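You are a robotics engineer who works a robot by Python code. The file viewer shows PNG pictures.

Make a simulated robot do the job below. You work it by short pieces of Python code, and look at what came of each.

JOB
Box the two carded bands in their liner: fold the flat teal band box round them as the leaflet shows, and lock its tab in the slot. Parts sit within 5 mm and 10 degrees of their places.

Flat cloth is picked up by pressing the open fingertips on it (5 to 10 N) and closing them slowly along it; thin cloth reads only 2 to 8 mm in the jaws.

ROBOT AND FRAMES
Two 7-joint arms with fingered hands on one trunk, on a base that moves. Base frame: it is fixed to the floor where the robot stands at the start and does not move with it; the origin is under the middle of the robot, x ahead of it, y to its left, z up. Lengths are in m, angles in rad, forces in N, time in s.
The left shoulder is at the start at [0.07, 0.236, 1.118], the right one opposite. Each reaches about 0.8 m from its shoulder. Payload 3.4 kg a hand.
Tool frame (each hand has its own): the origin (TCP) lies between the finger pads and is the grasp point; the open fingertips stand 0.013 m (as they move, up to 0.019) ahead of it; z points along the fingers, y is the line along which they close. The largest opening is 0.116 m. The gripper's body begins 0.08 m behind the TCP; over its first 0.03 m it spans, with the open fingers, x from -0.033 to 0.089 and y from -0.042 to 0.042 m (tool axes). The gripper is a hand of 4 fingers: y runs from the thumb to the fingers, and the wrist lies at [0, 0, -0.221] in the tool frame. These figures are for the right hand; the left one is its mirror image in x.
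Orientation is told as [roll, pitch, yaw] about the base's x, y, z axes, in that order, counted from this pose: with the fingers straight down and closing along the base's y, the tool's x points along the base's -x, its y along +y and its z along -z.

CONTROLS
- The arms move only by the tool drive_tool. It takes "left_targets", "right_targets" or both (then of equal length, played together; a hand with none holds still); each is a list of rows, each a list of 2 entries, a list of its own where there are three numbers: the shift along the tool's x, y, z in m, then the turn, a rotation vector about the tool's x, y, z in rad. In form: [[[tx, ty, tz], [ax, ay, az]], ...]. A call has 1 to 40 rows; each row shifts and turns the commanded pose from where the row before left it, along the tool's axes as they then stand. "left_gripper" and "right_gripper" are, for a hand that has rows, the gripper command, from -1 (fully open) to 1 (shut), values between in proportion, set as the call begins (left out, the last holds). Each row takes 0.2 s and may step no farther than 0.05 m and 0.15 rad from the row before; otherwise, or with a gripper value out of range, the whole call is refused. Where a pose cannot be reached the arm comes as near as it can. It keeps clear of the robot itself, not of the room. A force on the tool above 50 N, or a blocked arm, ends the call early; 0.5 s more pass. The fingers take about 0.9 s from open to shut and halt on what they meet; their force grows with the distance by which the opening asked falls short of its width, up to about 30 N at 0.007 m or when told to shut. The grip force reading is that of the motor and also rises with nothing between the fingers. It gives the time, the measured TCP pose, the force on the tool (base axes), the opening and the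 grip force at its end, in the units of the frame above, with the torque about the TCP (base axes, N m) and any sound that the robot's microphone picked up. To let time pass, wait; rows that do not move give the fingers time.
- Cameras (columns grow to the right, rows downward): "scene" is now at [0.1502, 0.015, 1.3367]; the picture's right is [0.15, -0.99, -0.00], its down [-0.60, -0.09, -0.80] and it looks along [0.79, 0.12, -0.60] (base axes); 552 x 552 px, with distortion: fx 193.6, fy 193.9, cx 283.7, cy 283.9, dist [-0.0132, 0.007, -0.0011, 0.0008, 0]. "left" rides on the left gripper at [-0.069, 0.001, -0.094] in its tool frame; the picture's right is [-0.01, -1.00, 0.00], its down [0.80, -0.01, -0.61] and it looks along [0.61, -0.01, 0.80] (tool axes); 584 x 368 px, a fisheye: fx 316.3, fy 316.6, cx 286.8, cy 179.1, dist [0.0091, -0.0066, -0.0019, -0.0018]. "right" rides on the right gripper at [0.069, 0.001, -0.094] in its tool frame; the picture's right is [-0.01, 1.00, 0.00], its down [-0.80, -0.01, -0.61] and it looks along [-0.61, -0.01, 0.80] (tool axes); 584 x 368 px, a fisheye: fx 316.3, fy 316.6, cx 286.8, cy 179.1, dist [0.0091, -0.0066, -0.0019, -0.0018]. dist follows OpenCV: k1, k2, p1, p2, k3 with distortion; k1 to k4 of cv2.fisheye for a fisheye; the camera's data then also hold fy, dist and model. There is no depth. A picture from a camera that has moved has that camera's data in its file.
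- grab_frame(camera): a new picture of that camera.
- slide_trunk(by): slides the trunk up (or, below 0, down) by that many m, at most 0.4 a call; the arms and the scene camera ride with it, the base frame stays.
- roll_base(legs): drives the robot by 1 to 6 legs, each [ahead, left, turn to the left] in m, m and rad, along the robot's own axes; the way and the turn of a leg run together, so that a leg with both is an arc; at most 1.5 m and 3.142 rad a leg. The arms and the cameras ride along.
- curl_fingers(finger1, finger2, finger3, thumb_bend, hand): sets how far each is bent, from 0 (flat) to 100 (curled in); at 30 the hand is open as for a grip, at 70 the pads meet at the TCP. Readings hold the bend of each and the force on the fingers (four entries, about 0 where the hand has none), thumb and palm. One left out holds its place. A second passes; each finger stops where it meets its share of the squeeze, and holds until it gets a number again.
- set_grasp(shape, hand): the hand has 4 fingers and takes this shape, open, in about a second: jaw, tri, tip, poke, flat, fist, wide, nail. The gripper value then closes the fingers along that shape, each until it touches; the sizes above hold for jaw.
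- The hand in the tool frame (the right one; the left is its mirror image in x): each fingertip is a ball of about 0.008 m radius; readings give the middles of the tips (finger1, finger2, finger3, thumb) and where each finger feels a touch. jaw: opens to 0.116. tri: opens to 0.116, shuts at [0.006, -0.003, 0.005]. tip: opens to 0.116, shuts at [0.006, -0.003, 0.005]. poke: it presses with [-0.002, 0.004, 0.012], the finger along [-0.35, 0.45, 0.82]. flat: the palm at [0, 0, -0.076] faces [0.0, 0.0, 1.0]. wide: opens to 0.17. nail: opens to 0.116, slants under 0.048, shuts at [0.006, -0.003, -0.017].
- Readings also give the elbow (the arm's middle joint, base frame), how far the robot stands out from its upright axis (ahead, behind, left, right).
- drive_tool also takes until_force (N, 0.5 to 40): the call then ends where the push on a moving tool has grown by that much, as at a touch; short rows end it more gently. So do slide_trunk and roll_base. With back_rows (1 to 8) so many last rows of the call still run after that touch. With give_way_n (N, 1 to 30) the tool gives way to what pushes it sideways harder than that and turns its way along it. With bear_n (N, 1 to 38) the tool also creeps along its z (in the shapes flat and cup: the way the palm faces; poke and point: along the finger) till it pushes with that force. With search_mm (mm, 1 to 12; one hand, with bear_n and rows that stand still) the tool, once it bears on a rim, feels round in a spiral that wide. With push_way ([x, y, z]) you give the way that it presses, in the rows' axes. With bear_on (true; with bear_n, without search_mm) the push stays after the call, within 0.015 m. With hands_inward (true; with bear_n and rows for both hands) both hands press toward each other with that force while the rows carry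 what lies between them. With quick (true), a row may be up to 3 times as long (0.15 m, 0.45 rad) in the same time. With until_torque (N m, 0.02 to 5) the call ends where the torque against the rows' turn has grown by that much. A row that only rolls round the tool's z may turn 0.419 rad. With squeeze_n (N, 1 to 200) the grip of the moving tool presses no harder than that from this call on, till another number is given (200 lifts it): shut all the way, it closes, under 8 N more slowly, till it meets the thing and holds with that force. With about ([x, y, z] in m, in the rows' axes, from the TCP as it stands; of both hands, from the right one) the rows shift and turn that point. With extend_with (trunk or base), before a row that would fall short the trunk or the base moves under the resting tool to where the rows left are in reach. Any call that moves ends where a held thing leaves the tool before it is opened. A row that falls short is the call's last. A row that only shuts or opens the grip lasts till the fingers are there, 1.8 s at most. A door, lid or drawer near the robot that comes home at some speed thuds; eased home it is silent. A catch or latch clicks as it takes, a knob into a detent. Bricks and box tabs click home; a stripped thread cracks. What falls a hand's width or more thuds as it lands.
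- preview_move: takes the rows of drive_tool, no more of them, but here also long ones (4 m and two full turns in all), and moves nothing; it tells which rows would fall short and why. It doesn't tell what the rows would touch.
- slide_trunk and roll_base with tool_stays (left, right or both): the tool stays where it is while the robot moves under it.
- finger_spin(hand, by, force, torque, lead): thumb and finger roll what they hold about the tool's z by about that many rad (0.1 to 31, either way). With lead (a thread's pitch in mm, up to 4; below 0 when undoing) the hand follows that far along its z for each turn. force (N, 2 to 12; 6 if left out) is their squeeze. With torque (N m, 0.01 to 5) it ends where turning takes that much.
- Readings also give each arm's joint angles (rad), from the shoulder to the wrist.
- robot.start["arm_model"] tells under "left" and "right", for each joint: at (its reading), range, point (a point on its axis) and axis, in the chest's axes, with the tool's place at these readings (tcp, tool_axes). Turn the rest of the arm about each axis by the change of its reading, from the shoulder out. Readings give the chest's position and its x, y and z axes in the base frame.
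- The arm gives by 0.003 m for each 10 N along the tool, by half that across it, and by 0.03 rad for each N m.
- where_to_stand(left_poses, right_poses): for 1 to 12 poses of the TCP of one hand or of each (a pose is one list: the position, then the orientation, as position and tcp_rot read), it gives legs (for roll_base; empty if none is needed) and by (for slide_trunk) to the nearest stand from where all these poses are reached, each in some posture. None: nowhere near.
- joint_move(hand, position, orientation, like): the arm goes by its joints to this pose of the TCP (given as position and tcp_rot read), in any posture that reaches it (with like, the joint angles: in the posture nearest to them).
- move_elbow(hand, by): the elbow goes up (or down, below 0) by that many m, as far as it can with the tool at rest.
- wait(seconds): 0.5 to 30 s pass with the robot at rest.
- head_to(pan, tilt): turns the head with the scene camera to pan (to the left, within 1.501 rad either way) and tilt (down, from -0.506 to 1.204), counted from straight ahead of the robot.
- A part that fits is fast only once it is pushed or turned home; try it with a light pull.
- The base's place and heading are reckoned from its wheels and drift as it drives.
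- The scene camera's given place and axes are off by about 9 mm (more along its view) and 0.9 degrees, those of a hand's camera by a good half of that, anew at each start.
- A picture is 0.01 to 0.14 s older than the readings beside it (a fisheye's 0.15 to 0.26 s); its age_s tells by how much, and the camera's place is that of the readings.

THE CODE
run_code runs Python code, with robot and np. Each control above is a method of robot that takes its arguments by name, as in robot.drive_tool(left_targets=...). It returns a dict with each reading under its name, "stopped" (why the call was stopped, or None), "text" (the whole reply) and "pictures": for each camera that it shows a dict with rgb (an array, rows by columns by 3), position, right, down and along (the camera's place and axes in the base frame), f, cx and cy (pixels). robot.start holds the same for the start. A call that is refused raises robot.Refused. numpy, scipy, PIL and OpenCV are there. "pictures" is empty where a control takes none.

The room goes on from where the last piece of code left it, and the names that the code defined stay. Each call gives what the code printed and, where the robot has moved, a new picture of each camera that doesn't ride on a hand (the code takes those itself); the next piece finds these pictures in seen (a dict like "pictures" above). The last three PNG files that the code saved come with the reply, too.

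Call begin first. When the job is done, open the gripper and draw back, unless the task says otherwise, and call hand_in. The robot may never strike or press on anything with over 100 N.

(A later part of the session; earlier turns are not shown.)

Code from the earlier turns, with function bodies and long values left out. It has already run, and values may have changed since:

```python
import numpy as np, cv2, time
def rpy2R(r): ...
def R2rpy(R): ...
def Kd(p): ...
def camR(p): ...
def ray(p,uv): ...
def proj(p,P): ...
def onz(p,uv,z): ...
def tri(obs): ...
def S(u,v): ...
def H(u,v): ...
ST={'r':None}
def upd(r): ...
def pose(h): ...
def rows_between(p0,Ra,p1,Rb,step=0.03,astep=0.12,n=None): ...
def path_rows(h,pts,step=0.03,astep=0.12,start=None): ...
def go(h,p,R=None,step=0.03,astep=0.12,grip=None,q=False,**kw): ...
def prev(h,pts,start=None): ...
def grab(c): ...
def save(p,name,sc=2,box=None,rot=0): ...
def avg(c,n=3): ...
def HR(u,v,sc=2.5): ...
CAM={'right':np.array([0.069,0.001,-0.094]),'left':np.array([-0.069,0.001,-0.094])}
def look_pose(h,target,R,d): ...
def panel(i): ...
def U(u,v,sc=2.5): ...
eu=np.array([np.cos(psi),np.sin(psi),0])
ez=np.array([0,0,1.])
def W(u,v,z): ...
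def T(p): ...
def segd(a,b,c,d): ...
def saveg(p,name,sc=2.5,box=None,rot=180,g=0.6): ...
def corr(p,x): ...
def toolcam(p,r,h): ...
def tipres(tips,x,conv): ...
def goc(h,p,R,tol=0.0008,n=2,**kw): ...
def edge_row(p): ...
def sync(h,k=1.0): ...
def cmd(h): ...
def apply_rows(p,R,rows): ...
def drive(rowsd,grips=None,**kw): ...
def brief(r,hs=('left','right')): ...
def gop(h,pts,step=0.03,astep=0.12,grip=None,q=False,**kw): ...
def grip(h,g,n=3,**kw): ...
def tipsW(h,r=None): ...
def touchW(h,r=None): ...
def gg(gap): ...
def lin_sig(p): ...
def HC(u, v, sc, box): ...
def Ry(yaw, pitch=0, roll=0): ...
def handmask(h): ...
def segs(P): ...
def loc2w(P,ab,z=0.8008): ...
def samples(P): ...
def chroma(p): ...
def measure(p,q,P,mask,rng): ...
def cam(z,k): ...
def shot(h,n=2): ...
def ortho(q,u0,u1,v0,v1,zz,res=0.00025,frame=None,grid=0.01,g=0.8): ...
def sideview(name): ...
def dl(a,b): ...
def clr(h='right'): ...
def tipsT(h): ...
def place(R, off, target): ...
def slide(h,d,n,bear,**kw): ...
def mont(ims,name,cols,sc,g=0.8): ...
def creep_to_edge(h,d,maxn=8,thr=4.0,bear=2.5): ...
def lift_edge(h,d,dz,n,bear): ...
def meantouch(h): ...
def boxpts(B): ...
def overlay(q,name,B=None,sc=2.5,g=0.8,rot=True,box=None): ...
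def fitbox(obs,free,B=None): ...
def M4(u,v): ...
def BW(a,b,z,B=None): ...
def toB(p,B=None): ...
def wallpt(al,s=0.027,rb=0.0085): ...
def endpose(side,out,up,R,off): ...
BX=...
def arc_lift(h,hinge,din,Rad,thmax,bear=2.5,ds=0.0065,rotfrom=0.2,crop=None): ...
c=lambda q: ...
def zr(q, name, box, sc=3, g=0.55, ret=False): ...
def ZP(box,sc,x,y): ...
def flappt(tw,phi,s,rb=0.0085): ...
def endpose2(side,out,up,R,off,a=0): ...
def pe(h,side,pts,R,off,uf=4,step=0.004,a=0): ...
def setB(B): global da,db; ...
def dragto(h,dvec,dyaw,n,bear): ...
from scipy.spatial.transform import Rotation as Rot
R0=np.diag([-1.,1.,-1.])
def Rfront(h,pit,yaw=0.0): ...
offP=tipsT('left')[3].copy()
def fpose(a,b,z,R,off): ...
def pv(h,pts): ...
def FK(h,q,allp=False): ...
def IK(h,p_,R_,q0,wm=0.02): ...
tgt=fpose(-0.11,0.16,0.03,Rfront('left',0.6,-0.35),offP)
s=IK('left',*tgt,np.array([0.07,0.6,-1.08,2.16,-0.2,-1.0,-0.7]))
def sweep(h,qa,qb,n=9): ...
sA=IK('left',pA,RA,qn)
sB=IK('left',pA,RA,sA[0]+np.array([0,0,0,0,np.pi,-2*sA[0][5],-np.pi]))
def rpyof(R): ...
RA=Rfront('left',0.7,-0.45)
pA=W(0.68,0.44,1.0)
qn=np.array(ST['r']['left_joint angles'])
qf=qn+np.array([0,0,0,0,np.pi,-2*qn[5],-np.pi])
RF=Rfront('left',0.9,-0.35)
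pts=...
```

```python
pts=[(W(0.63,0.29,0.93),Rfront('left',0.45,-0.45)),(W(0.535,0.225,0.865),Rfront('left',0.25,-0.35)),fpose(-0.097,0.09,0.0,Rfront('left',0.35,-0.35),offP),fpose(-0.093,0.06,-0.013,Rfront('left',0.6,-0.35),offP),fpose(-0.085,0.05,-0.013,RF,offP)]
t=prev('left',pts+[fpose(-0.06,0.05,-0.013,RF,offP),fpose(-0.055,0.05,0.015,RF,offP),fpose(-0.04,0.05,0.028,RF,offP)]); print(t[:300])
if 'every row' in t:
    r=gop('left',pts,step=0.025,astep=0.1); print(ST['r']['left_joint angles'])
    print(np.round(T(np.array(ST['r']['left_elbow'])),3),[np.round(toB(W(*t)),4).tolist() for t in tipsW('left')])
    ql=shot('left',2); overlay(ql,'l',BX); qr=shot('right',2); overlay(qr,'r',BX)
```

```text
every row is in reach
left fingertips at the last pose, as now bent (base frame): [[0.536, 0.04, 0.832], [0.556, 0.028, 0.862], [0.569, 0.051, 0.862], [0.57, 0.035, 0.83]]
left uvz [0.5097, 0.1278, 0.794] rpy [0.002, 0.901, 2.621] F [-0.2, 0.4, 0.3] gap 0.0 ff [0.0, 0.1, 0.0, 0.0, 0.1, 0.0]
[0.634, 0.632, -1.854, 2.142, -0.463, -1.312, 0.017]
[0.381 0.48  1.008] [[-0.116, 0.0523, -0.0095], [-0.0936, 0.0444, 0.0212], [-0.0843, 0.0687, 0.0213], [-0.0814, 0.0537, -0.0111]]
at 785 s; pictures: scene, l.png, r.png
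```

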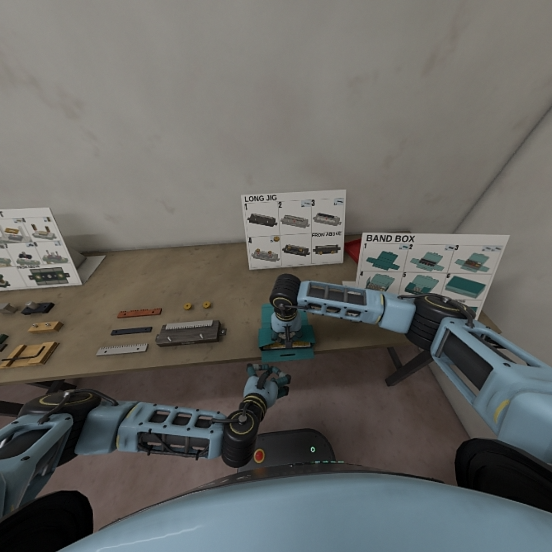

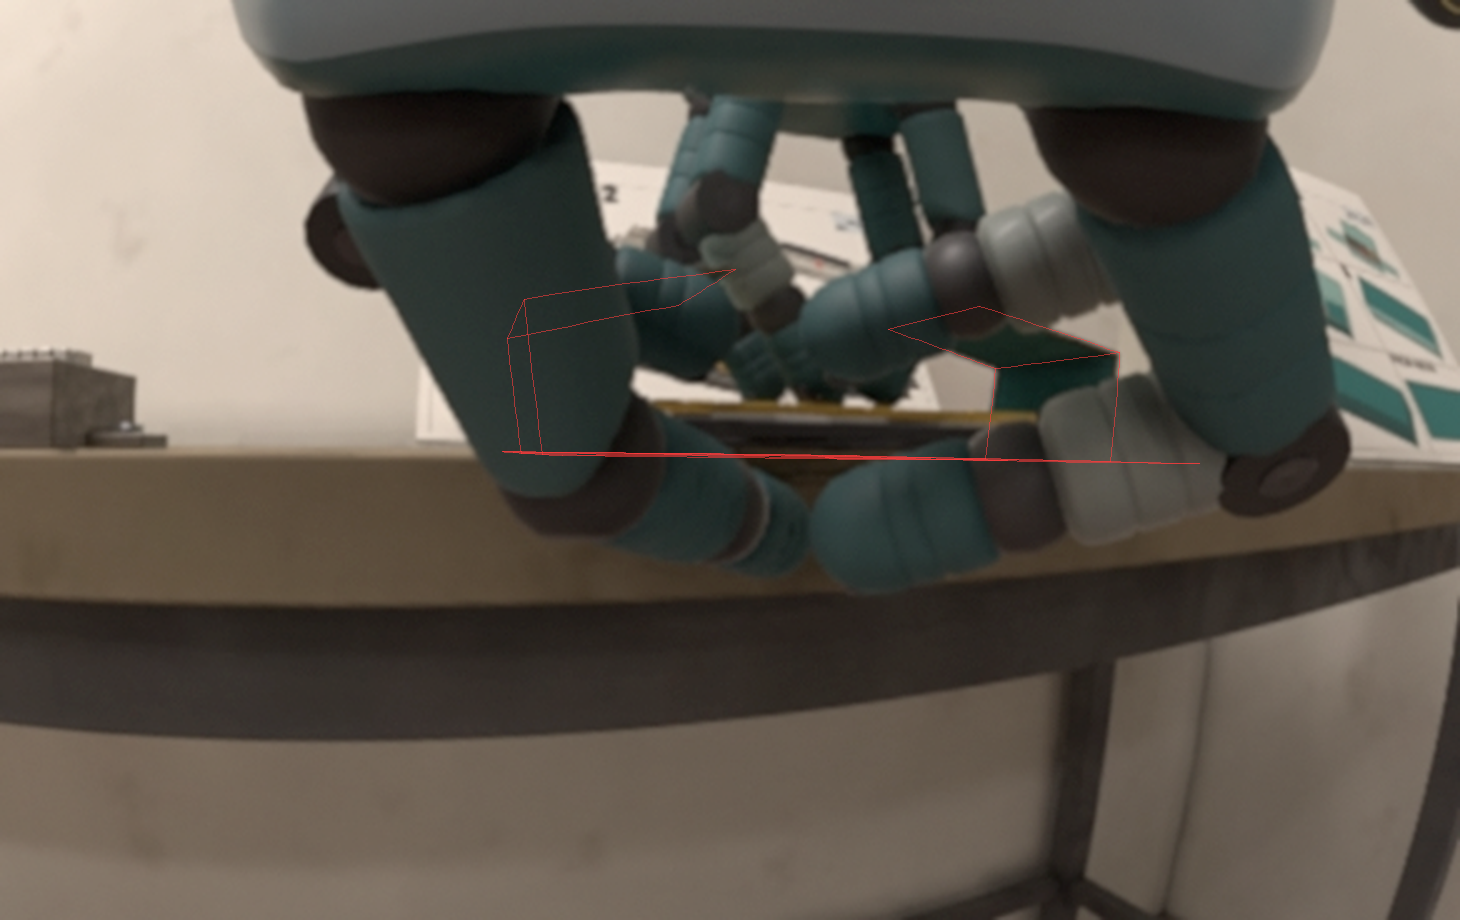

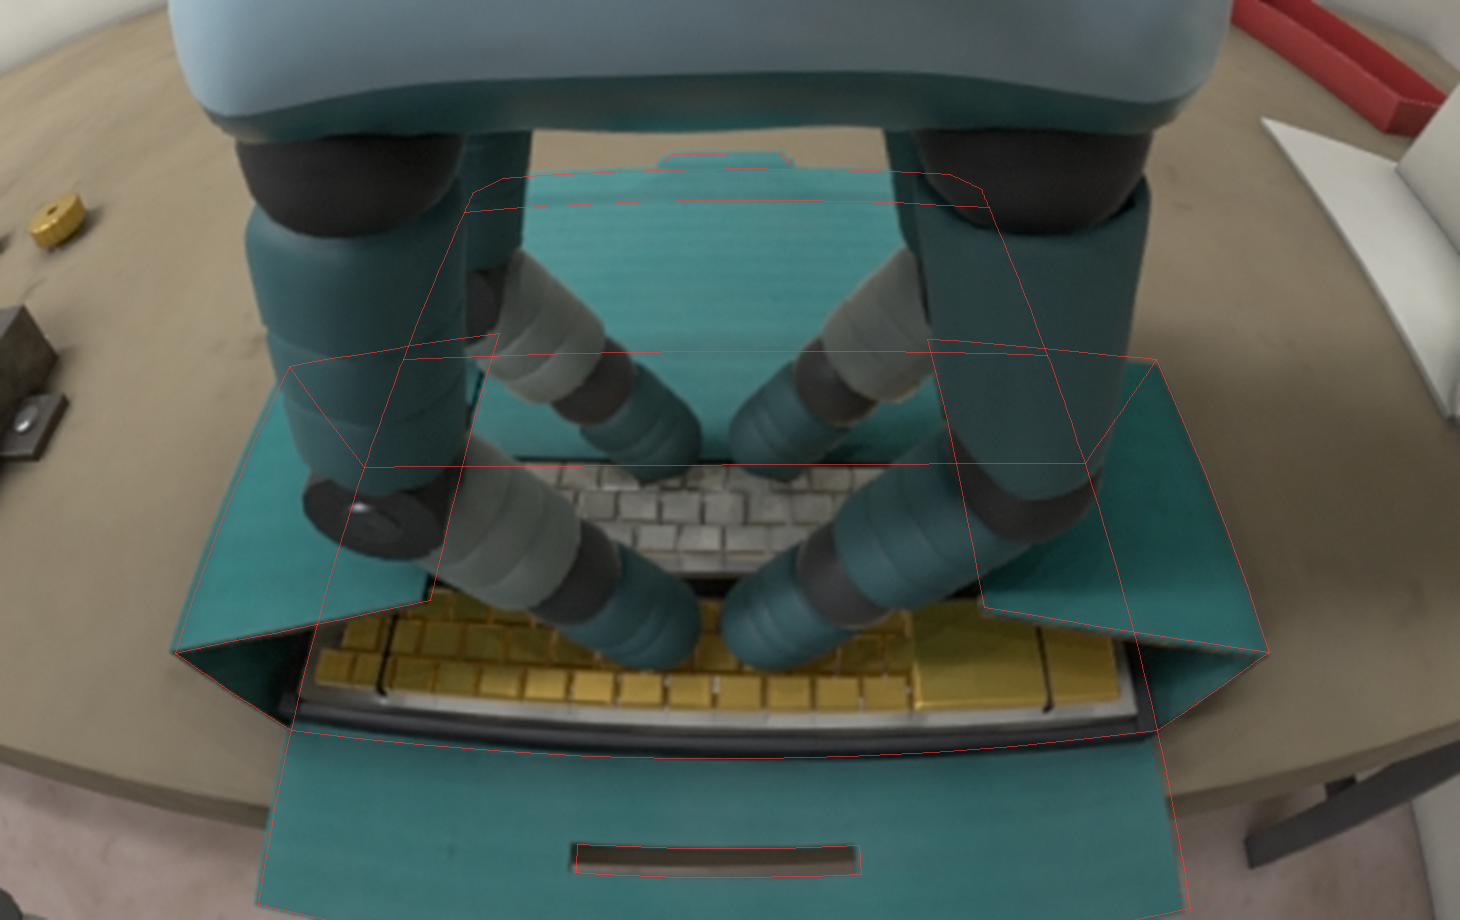

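```python
sync('left'); offP=tipsT('left')[3].copy()
def fwpt(al,s=0.028,rb=0.0088):
    a_=np.radians(al); return (-0.032-(s*np.cos(a_)+rb*np.sin(a_)), 0.00075+s*np.sin(a_)-rb*np.cos(a_))
def pf(h,pts,b,R,off,uf=5,step=0.004):
    for a_,z_ in pts:
        r=go(h,*fpose(a_,b,z_,R,off),step=step,q=True,until_force=uf)
        tc=[None if x is None else np.round(toB(W(*x)),4).tolist() for x in touchW(h)]
        print((round(float(a_),4),round(float(z_),4)),'F',r[h+'_contact_force'],'ff',r[h+'_finger forces'][:5],tc,r['stopped'] and 'STOP', [v for k,v in r.items() if 'sound' in k or 'reach' in k])
        if r['stopped']: sync(h); break
    return r
r=pf('left',[(-0.061,-0.013)]+[fwpt(a_) for a_ in (5,20,40,60)],0.05,RF,offP)
ql=shot('left',2); overlay(ql,'l',dict(BX,fw=60)); qr=shot('right',2); overlay(qr,'r',dict(BX,fw=60)); brief(r)
```

```text
(-0.061, -0.013) F [-0.4, 0.3, 0.1] ff [0.0, 0.1, 0.0, 0.0, 0.0] [] None []
(-0.0607, -0.0056) F [-0.5, 0.0, -0.6] ff [0.1, 0.0, 0.1, 0.1, 0.7] [None, None, None, [-0.0651, 0.0571, 0.0025]] None []
(-0.0613, 0.0021) F [0.2, -0.2, -1.3] ff [0.0, 0.0, 0.1, 0.1, 1.4] [None, None, None, [-0.0643, 0.0558, 0.0078]] None []
(-0.0591, 0.012) F [-0.6, -0.2, -1.9] ff [0.1, 0.0, 0.1, 0.0, 2.0] [None, None, None, [-0.0509, 0.0477, 0.0151]] None []
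(-0.0536, 0.0206) F [-1.8, 0.5, -1.7] ff [0.1, 0.0, 0.0, 0.1, 1.7] [None, None, None, [-0.0441, 0.0467, 0.0223]] None []
left uvz [0.536, 0.1231, 0.8256] rpy [0.003, 0.899, 2.624] F [-1.8, 0.5, -1.7] gap 0.0 ff [0.1, 0.0, 0.0, 0.1, 1.7, 0.0]
right uvz [0.599, 0.0744, 0.8272] rpy [0.001, -0.004, -0.175] F [0.4, -0.7, 8.1] gap 0.0051 ff [0.7, 1.1, 0.0, 0.0, 5.3, 0.1]
at 793 s; pictures: scene, l.png, r.png
```

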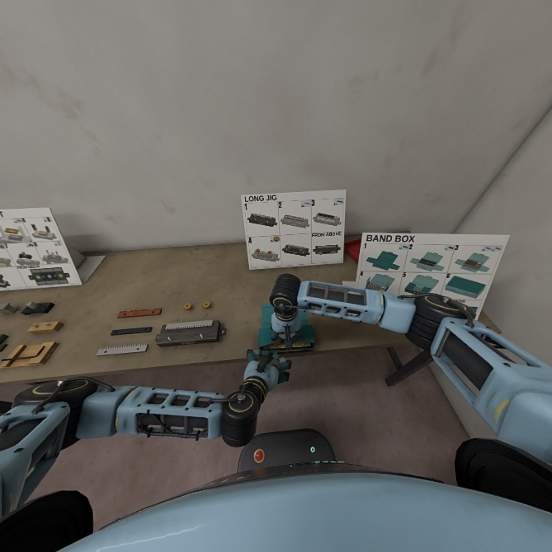

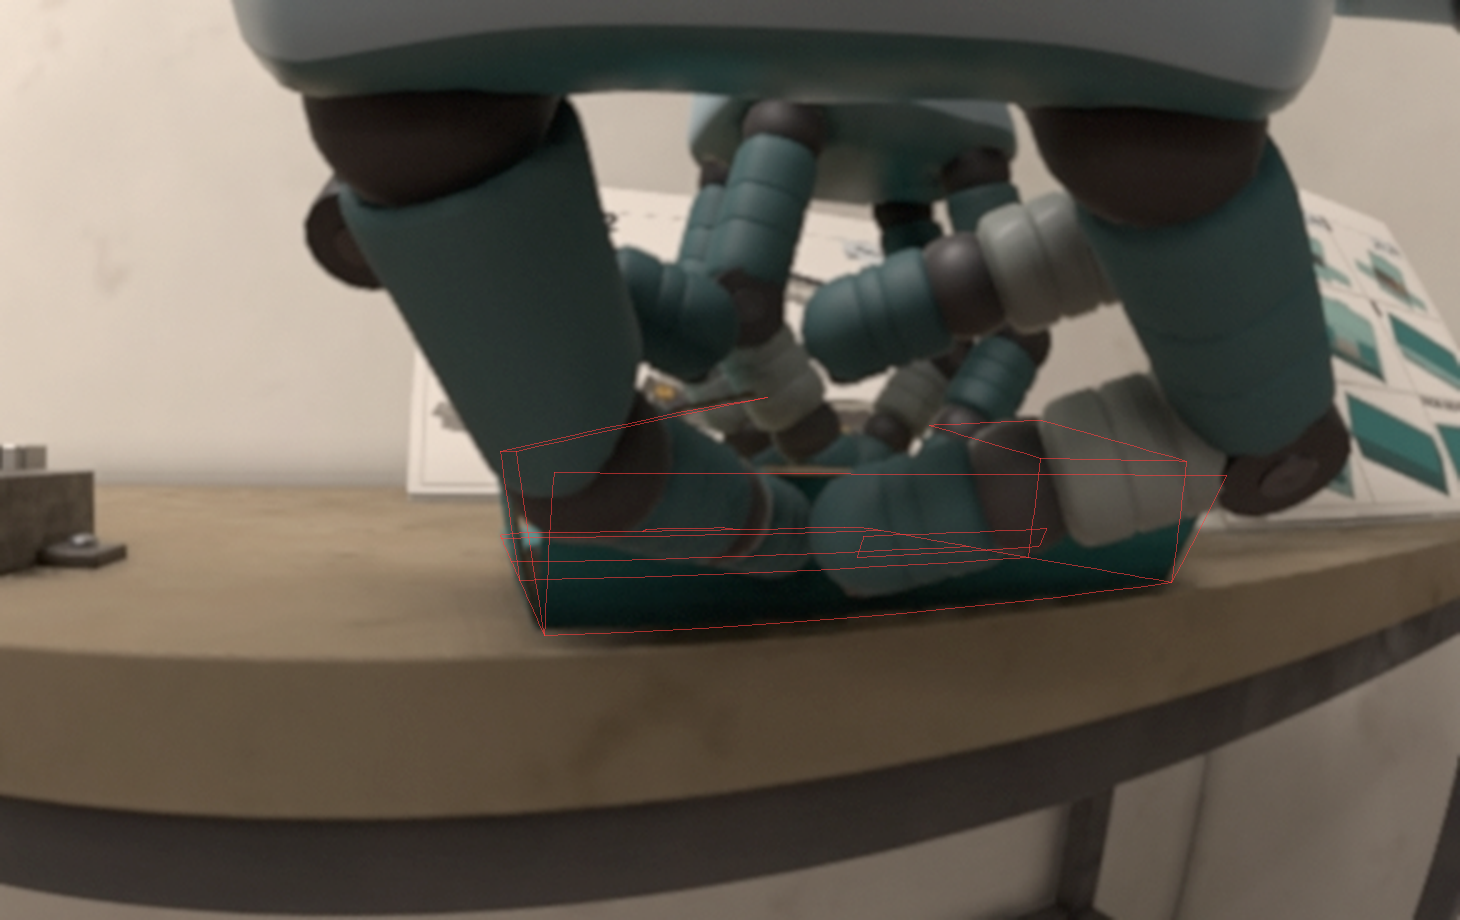

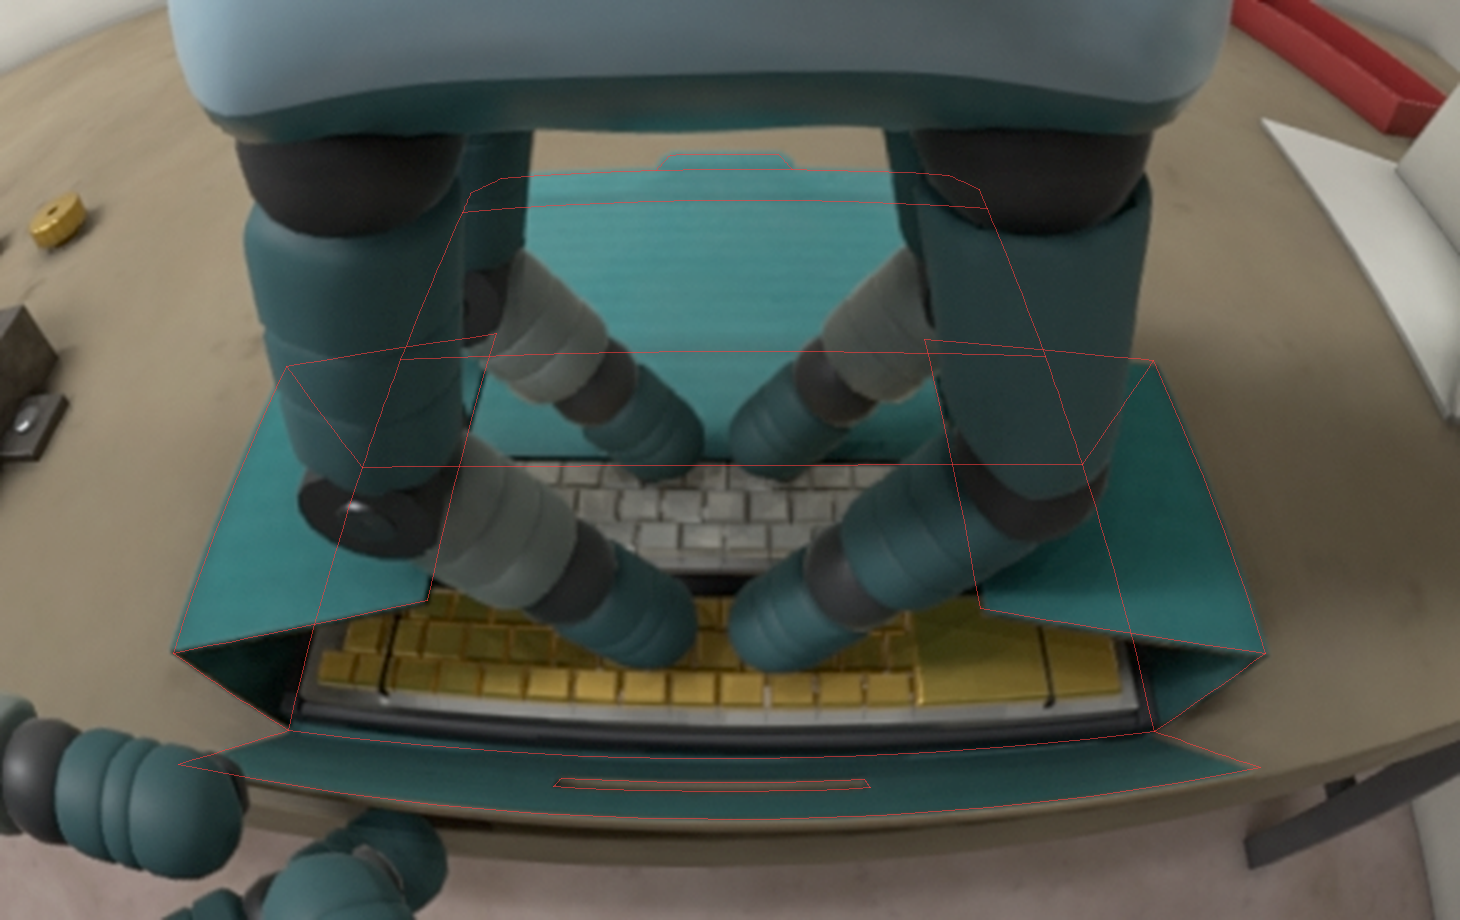

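```python
r=pf('left',[fwpt(a_) for a_ in (75,86)],0.05,RF,offP,uf=3)
for a_ in (91,95,99,103):
    r=pf('left',[fwpt(a_,0.027)],0.05,RF,offP,uf=2.5,step=0.002)
    if r['stopped'] or r['left_finger forces'][4]>3.4: break
ql=shot('left',2); overlay(ql,'l',dict(BX,fw=a_)); qr=shot('right',2); overlay(qr,'r',dict(BX,fw=a_)); brief(r); print(a_)
```

```text
(-0.0477, 0.0255) F [-1.3, 0.0, -0.8] ff [0.1, 0.0, 0.0, 0.0, 1.5] [None, None, None, [-0.0404, 0.0461, 0.0286]] None []
(-0.0427, 0.0281) F [-1.4, -0.1, -1.2] ff [0.0, 0.0, 0.1, 0.0, 1.2] [None, None, None, [-0.0349, 0.0463, 0.0298]] None []
(-0.0403, 0.0279) F [-1.9, -0.4, -1.0] ff [0.0, 0.0, 0.0, 0.1, 1.7] [None, None, None, [-0.0322, 0.0471, 0.031]] None []
(-0.0384, 0.0284) F [-3.0, 0.8, -0.9] ff [0.0, 0.0, 0.0, 0.0, 3.1] [None, None, None, [-0.0303, 0.0469, 0.0303]] None []
(-0.0365, 0.0288) F [-2.2, 1.5, -1.7] ff [0.0, 0.1, 0.1, 0.1, 2.8] [None, None, None, [-0.0291, 0.0459, 0.0297]] None []
(-0.0345, 0.029) F [-4.4, 0.6, 0.1] ff [0.0, 0.0, 0.1, 0.0, 3.7] [None, None, None, [-0.0268, 0.0448, 0.0305]] None []
left uvz [0.554, 0.1214, 0.8341] rpy [0.004, 0.9, 2.623] F [-4.4, 0.6, 0.1] gap 0.0 ff [0.0, 0.0, 0.1, 0.0, 3.7, 0.0]
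right uvz [0.5986, 0.0736, 0.8267] rpy [-0.001, -0.004, -0.175] F [1.5, 0.0, 6.6] gap 0.0049 ff [0.9, 3.3, 0.1, 0.0, 1.5, 0.0]
103
at 798 s; pictures: scene, l.png, r.png
```

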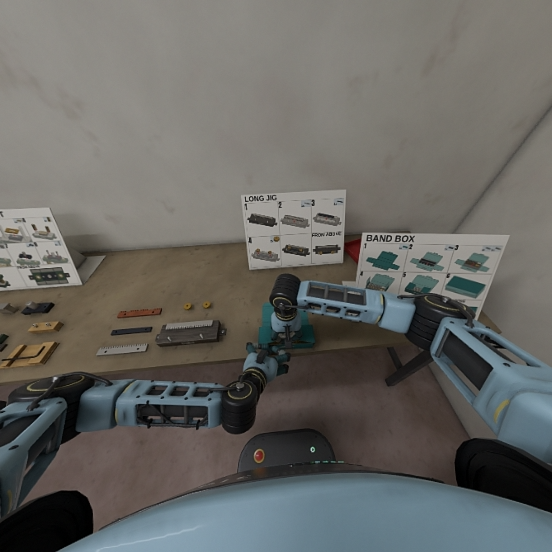

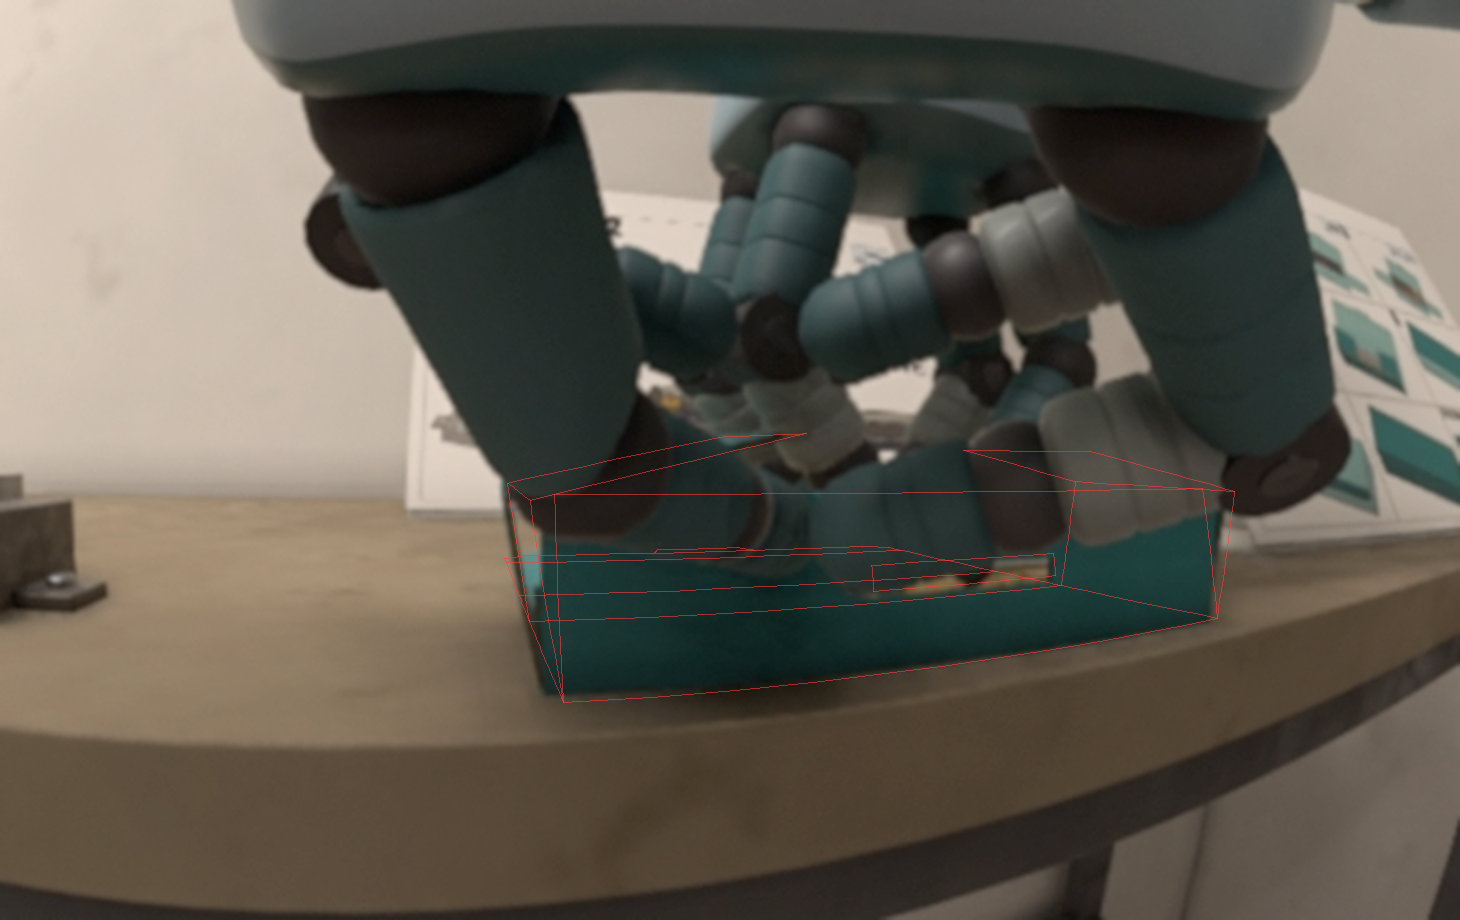

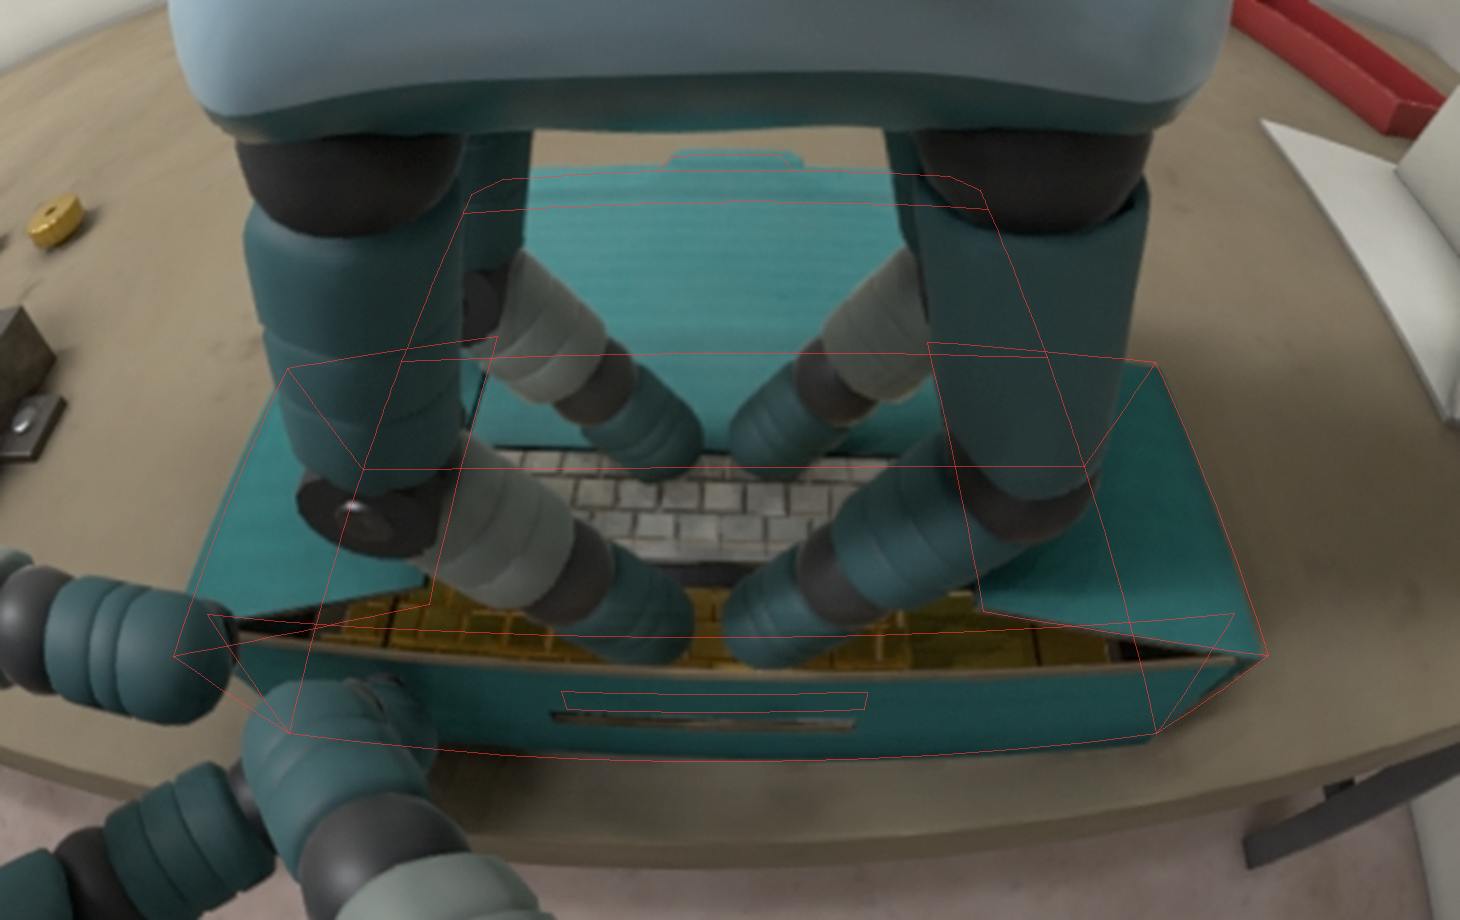

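```python
for i in range(3):
    upd(robot.wait(seconds=10)); print(ST['r']['left_finger forces'],ST['r']['left_contact_force'])
qr1=shot('right',2)
r=go('left',*fpose(-0.065,0.05,0.027,RF,offP),step=0.005)
upd(robot.wait(seconds=2))
ql=shot('left',2); qr=shot('right',2); Bg=dict(BX,fw=70,yaw=BX['yaw']-0.04,cu=BX['cu']+0.002)
overlay(ql,'l',Bg); overlay(qr,'r',Bg)
```

```text
[0.1, 0.0, 0.0, 0.0, 0.9, 0.1] [0.1, 0.4, 0.6]
[0.0, 0.0, 0.0, 0.0, 0.9, 0.0] [-0.5, -0.6, 0.0]
[0.0, 0.0, 0.1, 0.0, 1.0, 0.0] [-0.8, -0.1, -0.4]
left uvz [0.5258, 0.1217, 0.8322] rpy [0.0, 0.9, 2.623] F [0.4, -0.3, 0.1] gap 0.0 ff [0.0, 0.0, 0.0, 0.1, 0.1, 0.1]
at 832 s; pictures: scene, l.png, r.png
```

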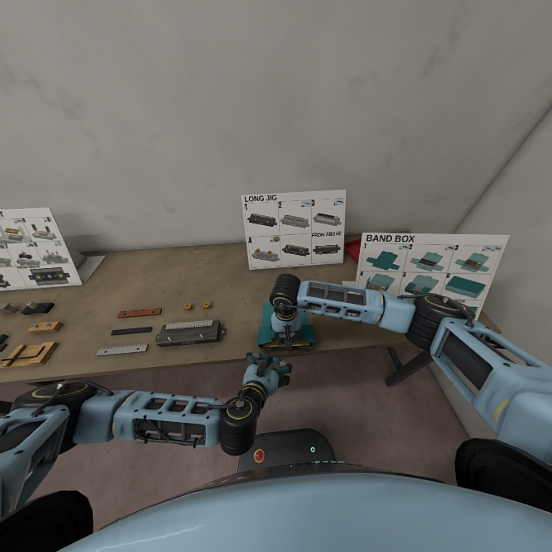

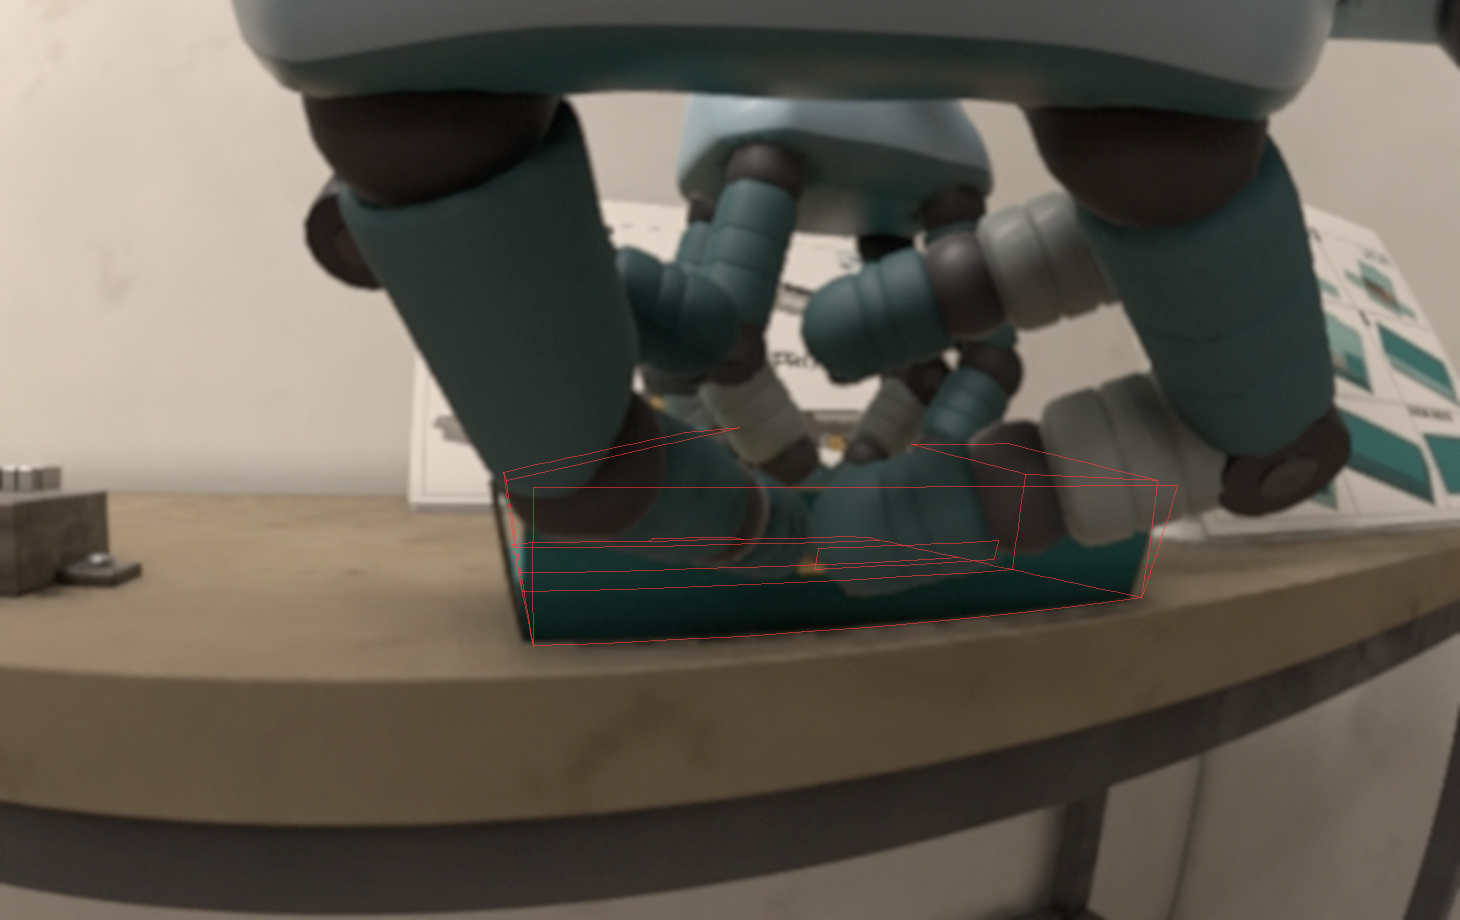

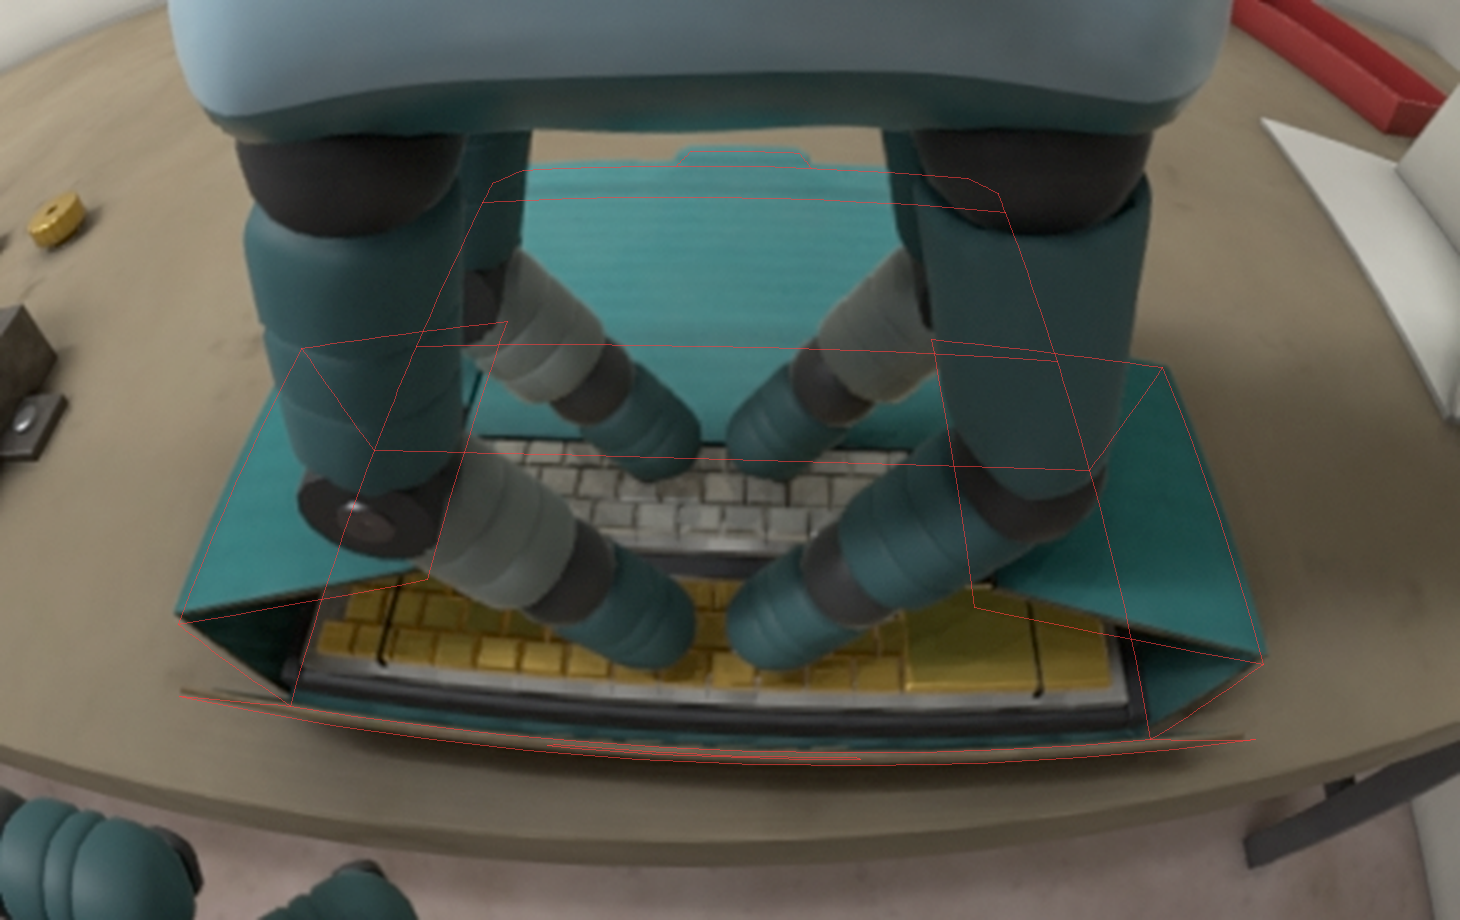

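```python
sync('right'); p,R=cmd('right')
r=go('right',p+ez*0.012,R,step=0.004,q=True)
r=go('right',p+ez*0.075,R,step=0.02,q=True)
r=go('right',W(0.64,0.03,0.95),Ry(0,0,0),grip=-1,q=True)
setB(dict(cu=0.5975,cv=0.0725,yaw=-0.056,fw=70))
RF2=Rfront('left',0.8,-0.2)
r=go('left',*fpose(-0.062,-0.004,0.028,RF2,offP),step=0.02,q=True)
p0=place(RF2,offP,BW(-0.042,-0.004,0.028))
r=gop('left',[(p0,RF2),(p0+eu*0.05,RF2)],step=0.004,until_force=4)
p,R=cmd('left'); r=go('left',p-eu*0.035,R,step=0.01,q=True)
ql=shot('left',2); qr=shot('right',3); Bg=dict(BX,cu=BX['cu']+0.05)
overlay(qr,'r',Bg)
```

```text
left uvz [0.6035, 0.0698, 0.8327] rpy [-0.006, 0.795, 2.718] F [-0.6, -0.3, -0.4] gap 0.0 ff [0.1, 0.0, 0.0, 0.0, 0.8, 0.1]
at 843 s; pictures: scene, r.png
```

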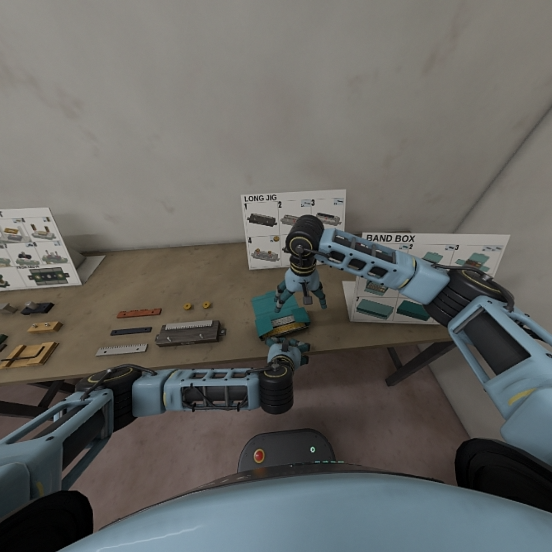

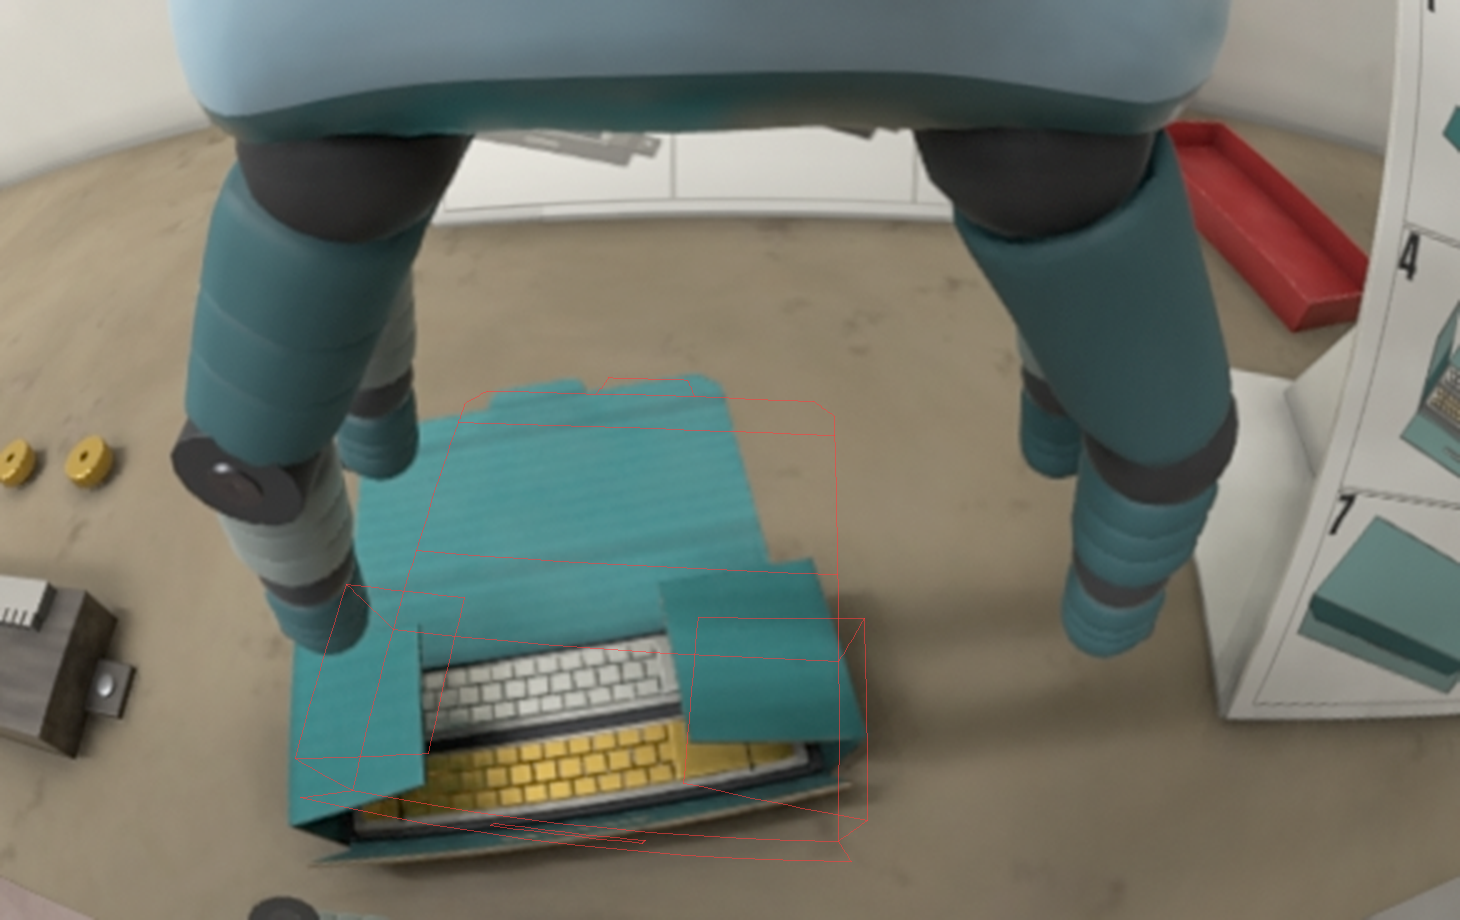

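```python
Bf=fitbox([(qr,'lT0',HR(488,409)),(qr,'rT0',HR(586,393)),(qr,'rB4',HR(703,374)),(qr,'lf1',HR(289,823)),(qr,'lf2',HR(424,785)),(qr,'lb2',HR(419,623)),(qr,'rb2',HR(660,581)),(qr,'rf2',HR(686,741)),(qr,'rb1',HR(812,560)),(qr,'rf1',HR(866,739)),(qr,'lF',HR(309,866)),(qr,'rF',HR(851,785))],['cu','cv','yaw','rw','rd','lw','ld','fw'],dict(BX,cu=0.645,cv=0.08,yaw=0.22))
setB(Bf); overlay(qr,'r',BX)
zr(qr,'z',(280,590,900,880),2.4,0.6)
```

```text
{'cu': 0.648, 'cv': 0.0806, 'yaw': 0.2068, 'rw': 78.1407, 'rd': 86.8248, 'lw': 81.9979, 'ld': 85.7519, 'fw': 68.6843} res [-1.2 -0.3 -0.3  0.   0.7 -0.1  0.1 -0.9  0.1  1.1 -0.2 -0.5  0.6 -0.3
 -1.   0.1  0.5  1.3  0.1 -0.1  2.   0.2 -1.1 -0.4]
at 843 s; pictures: r.png, z.png
```

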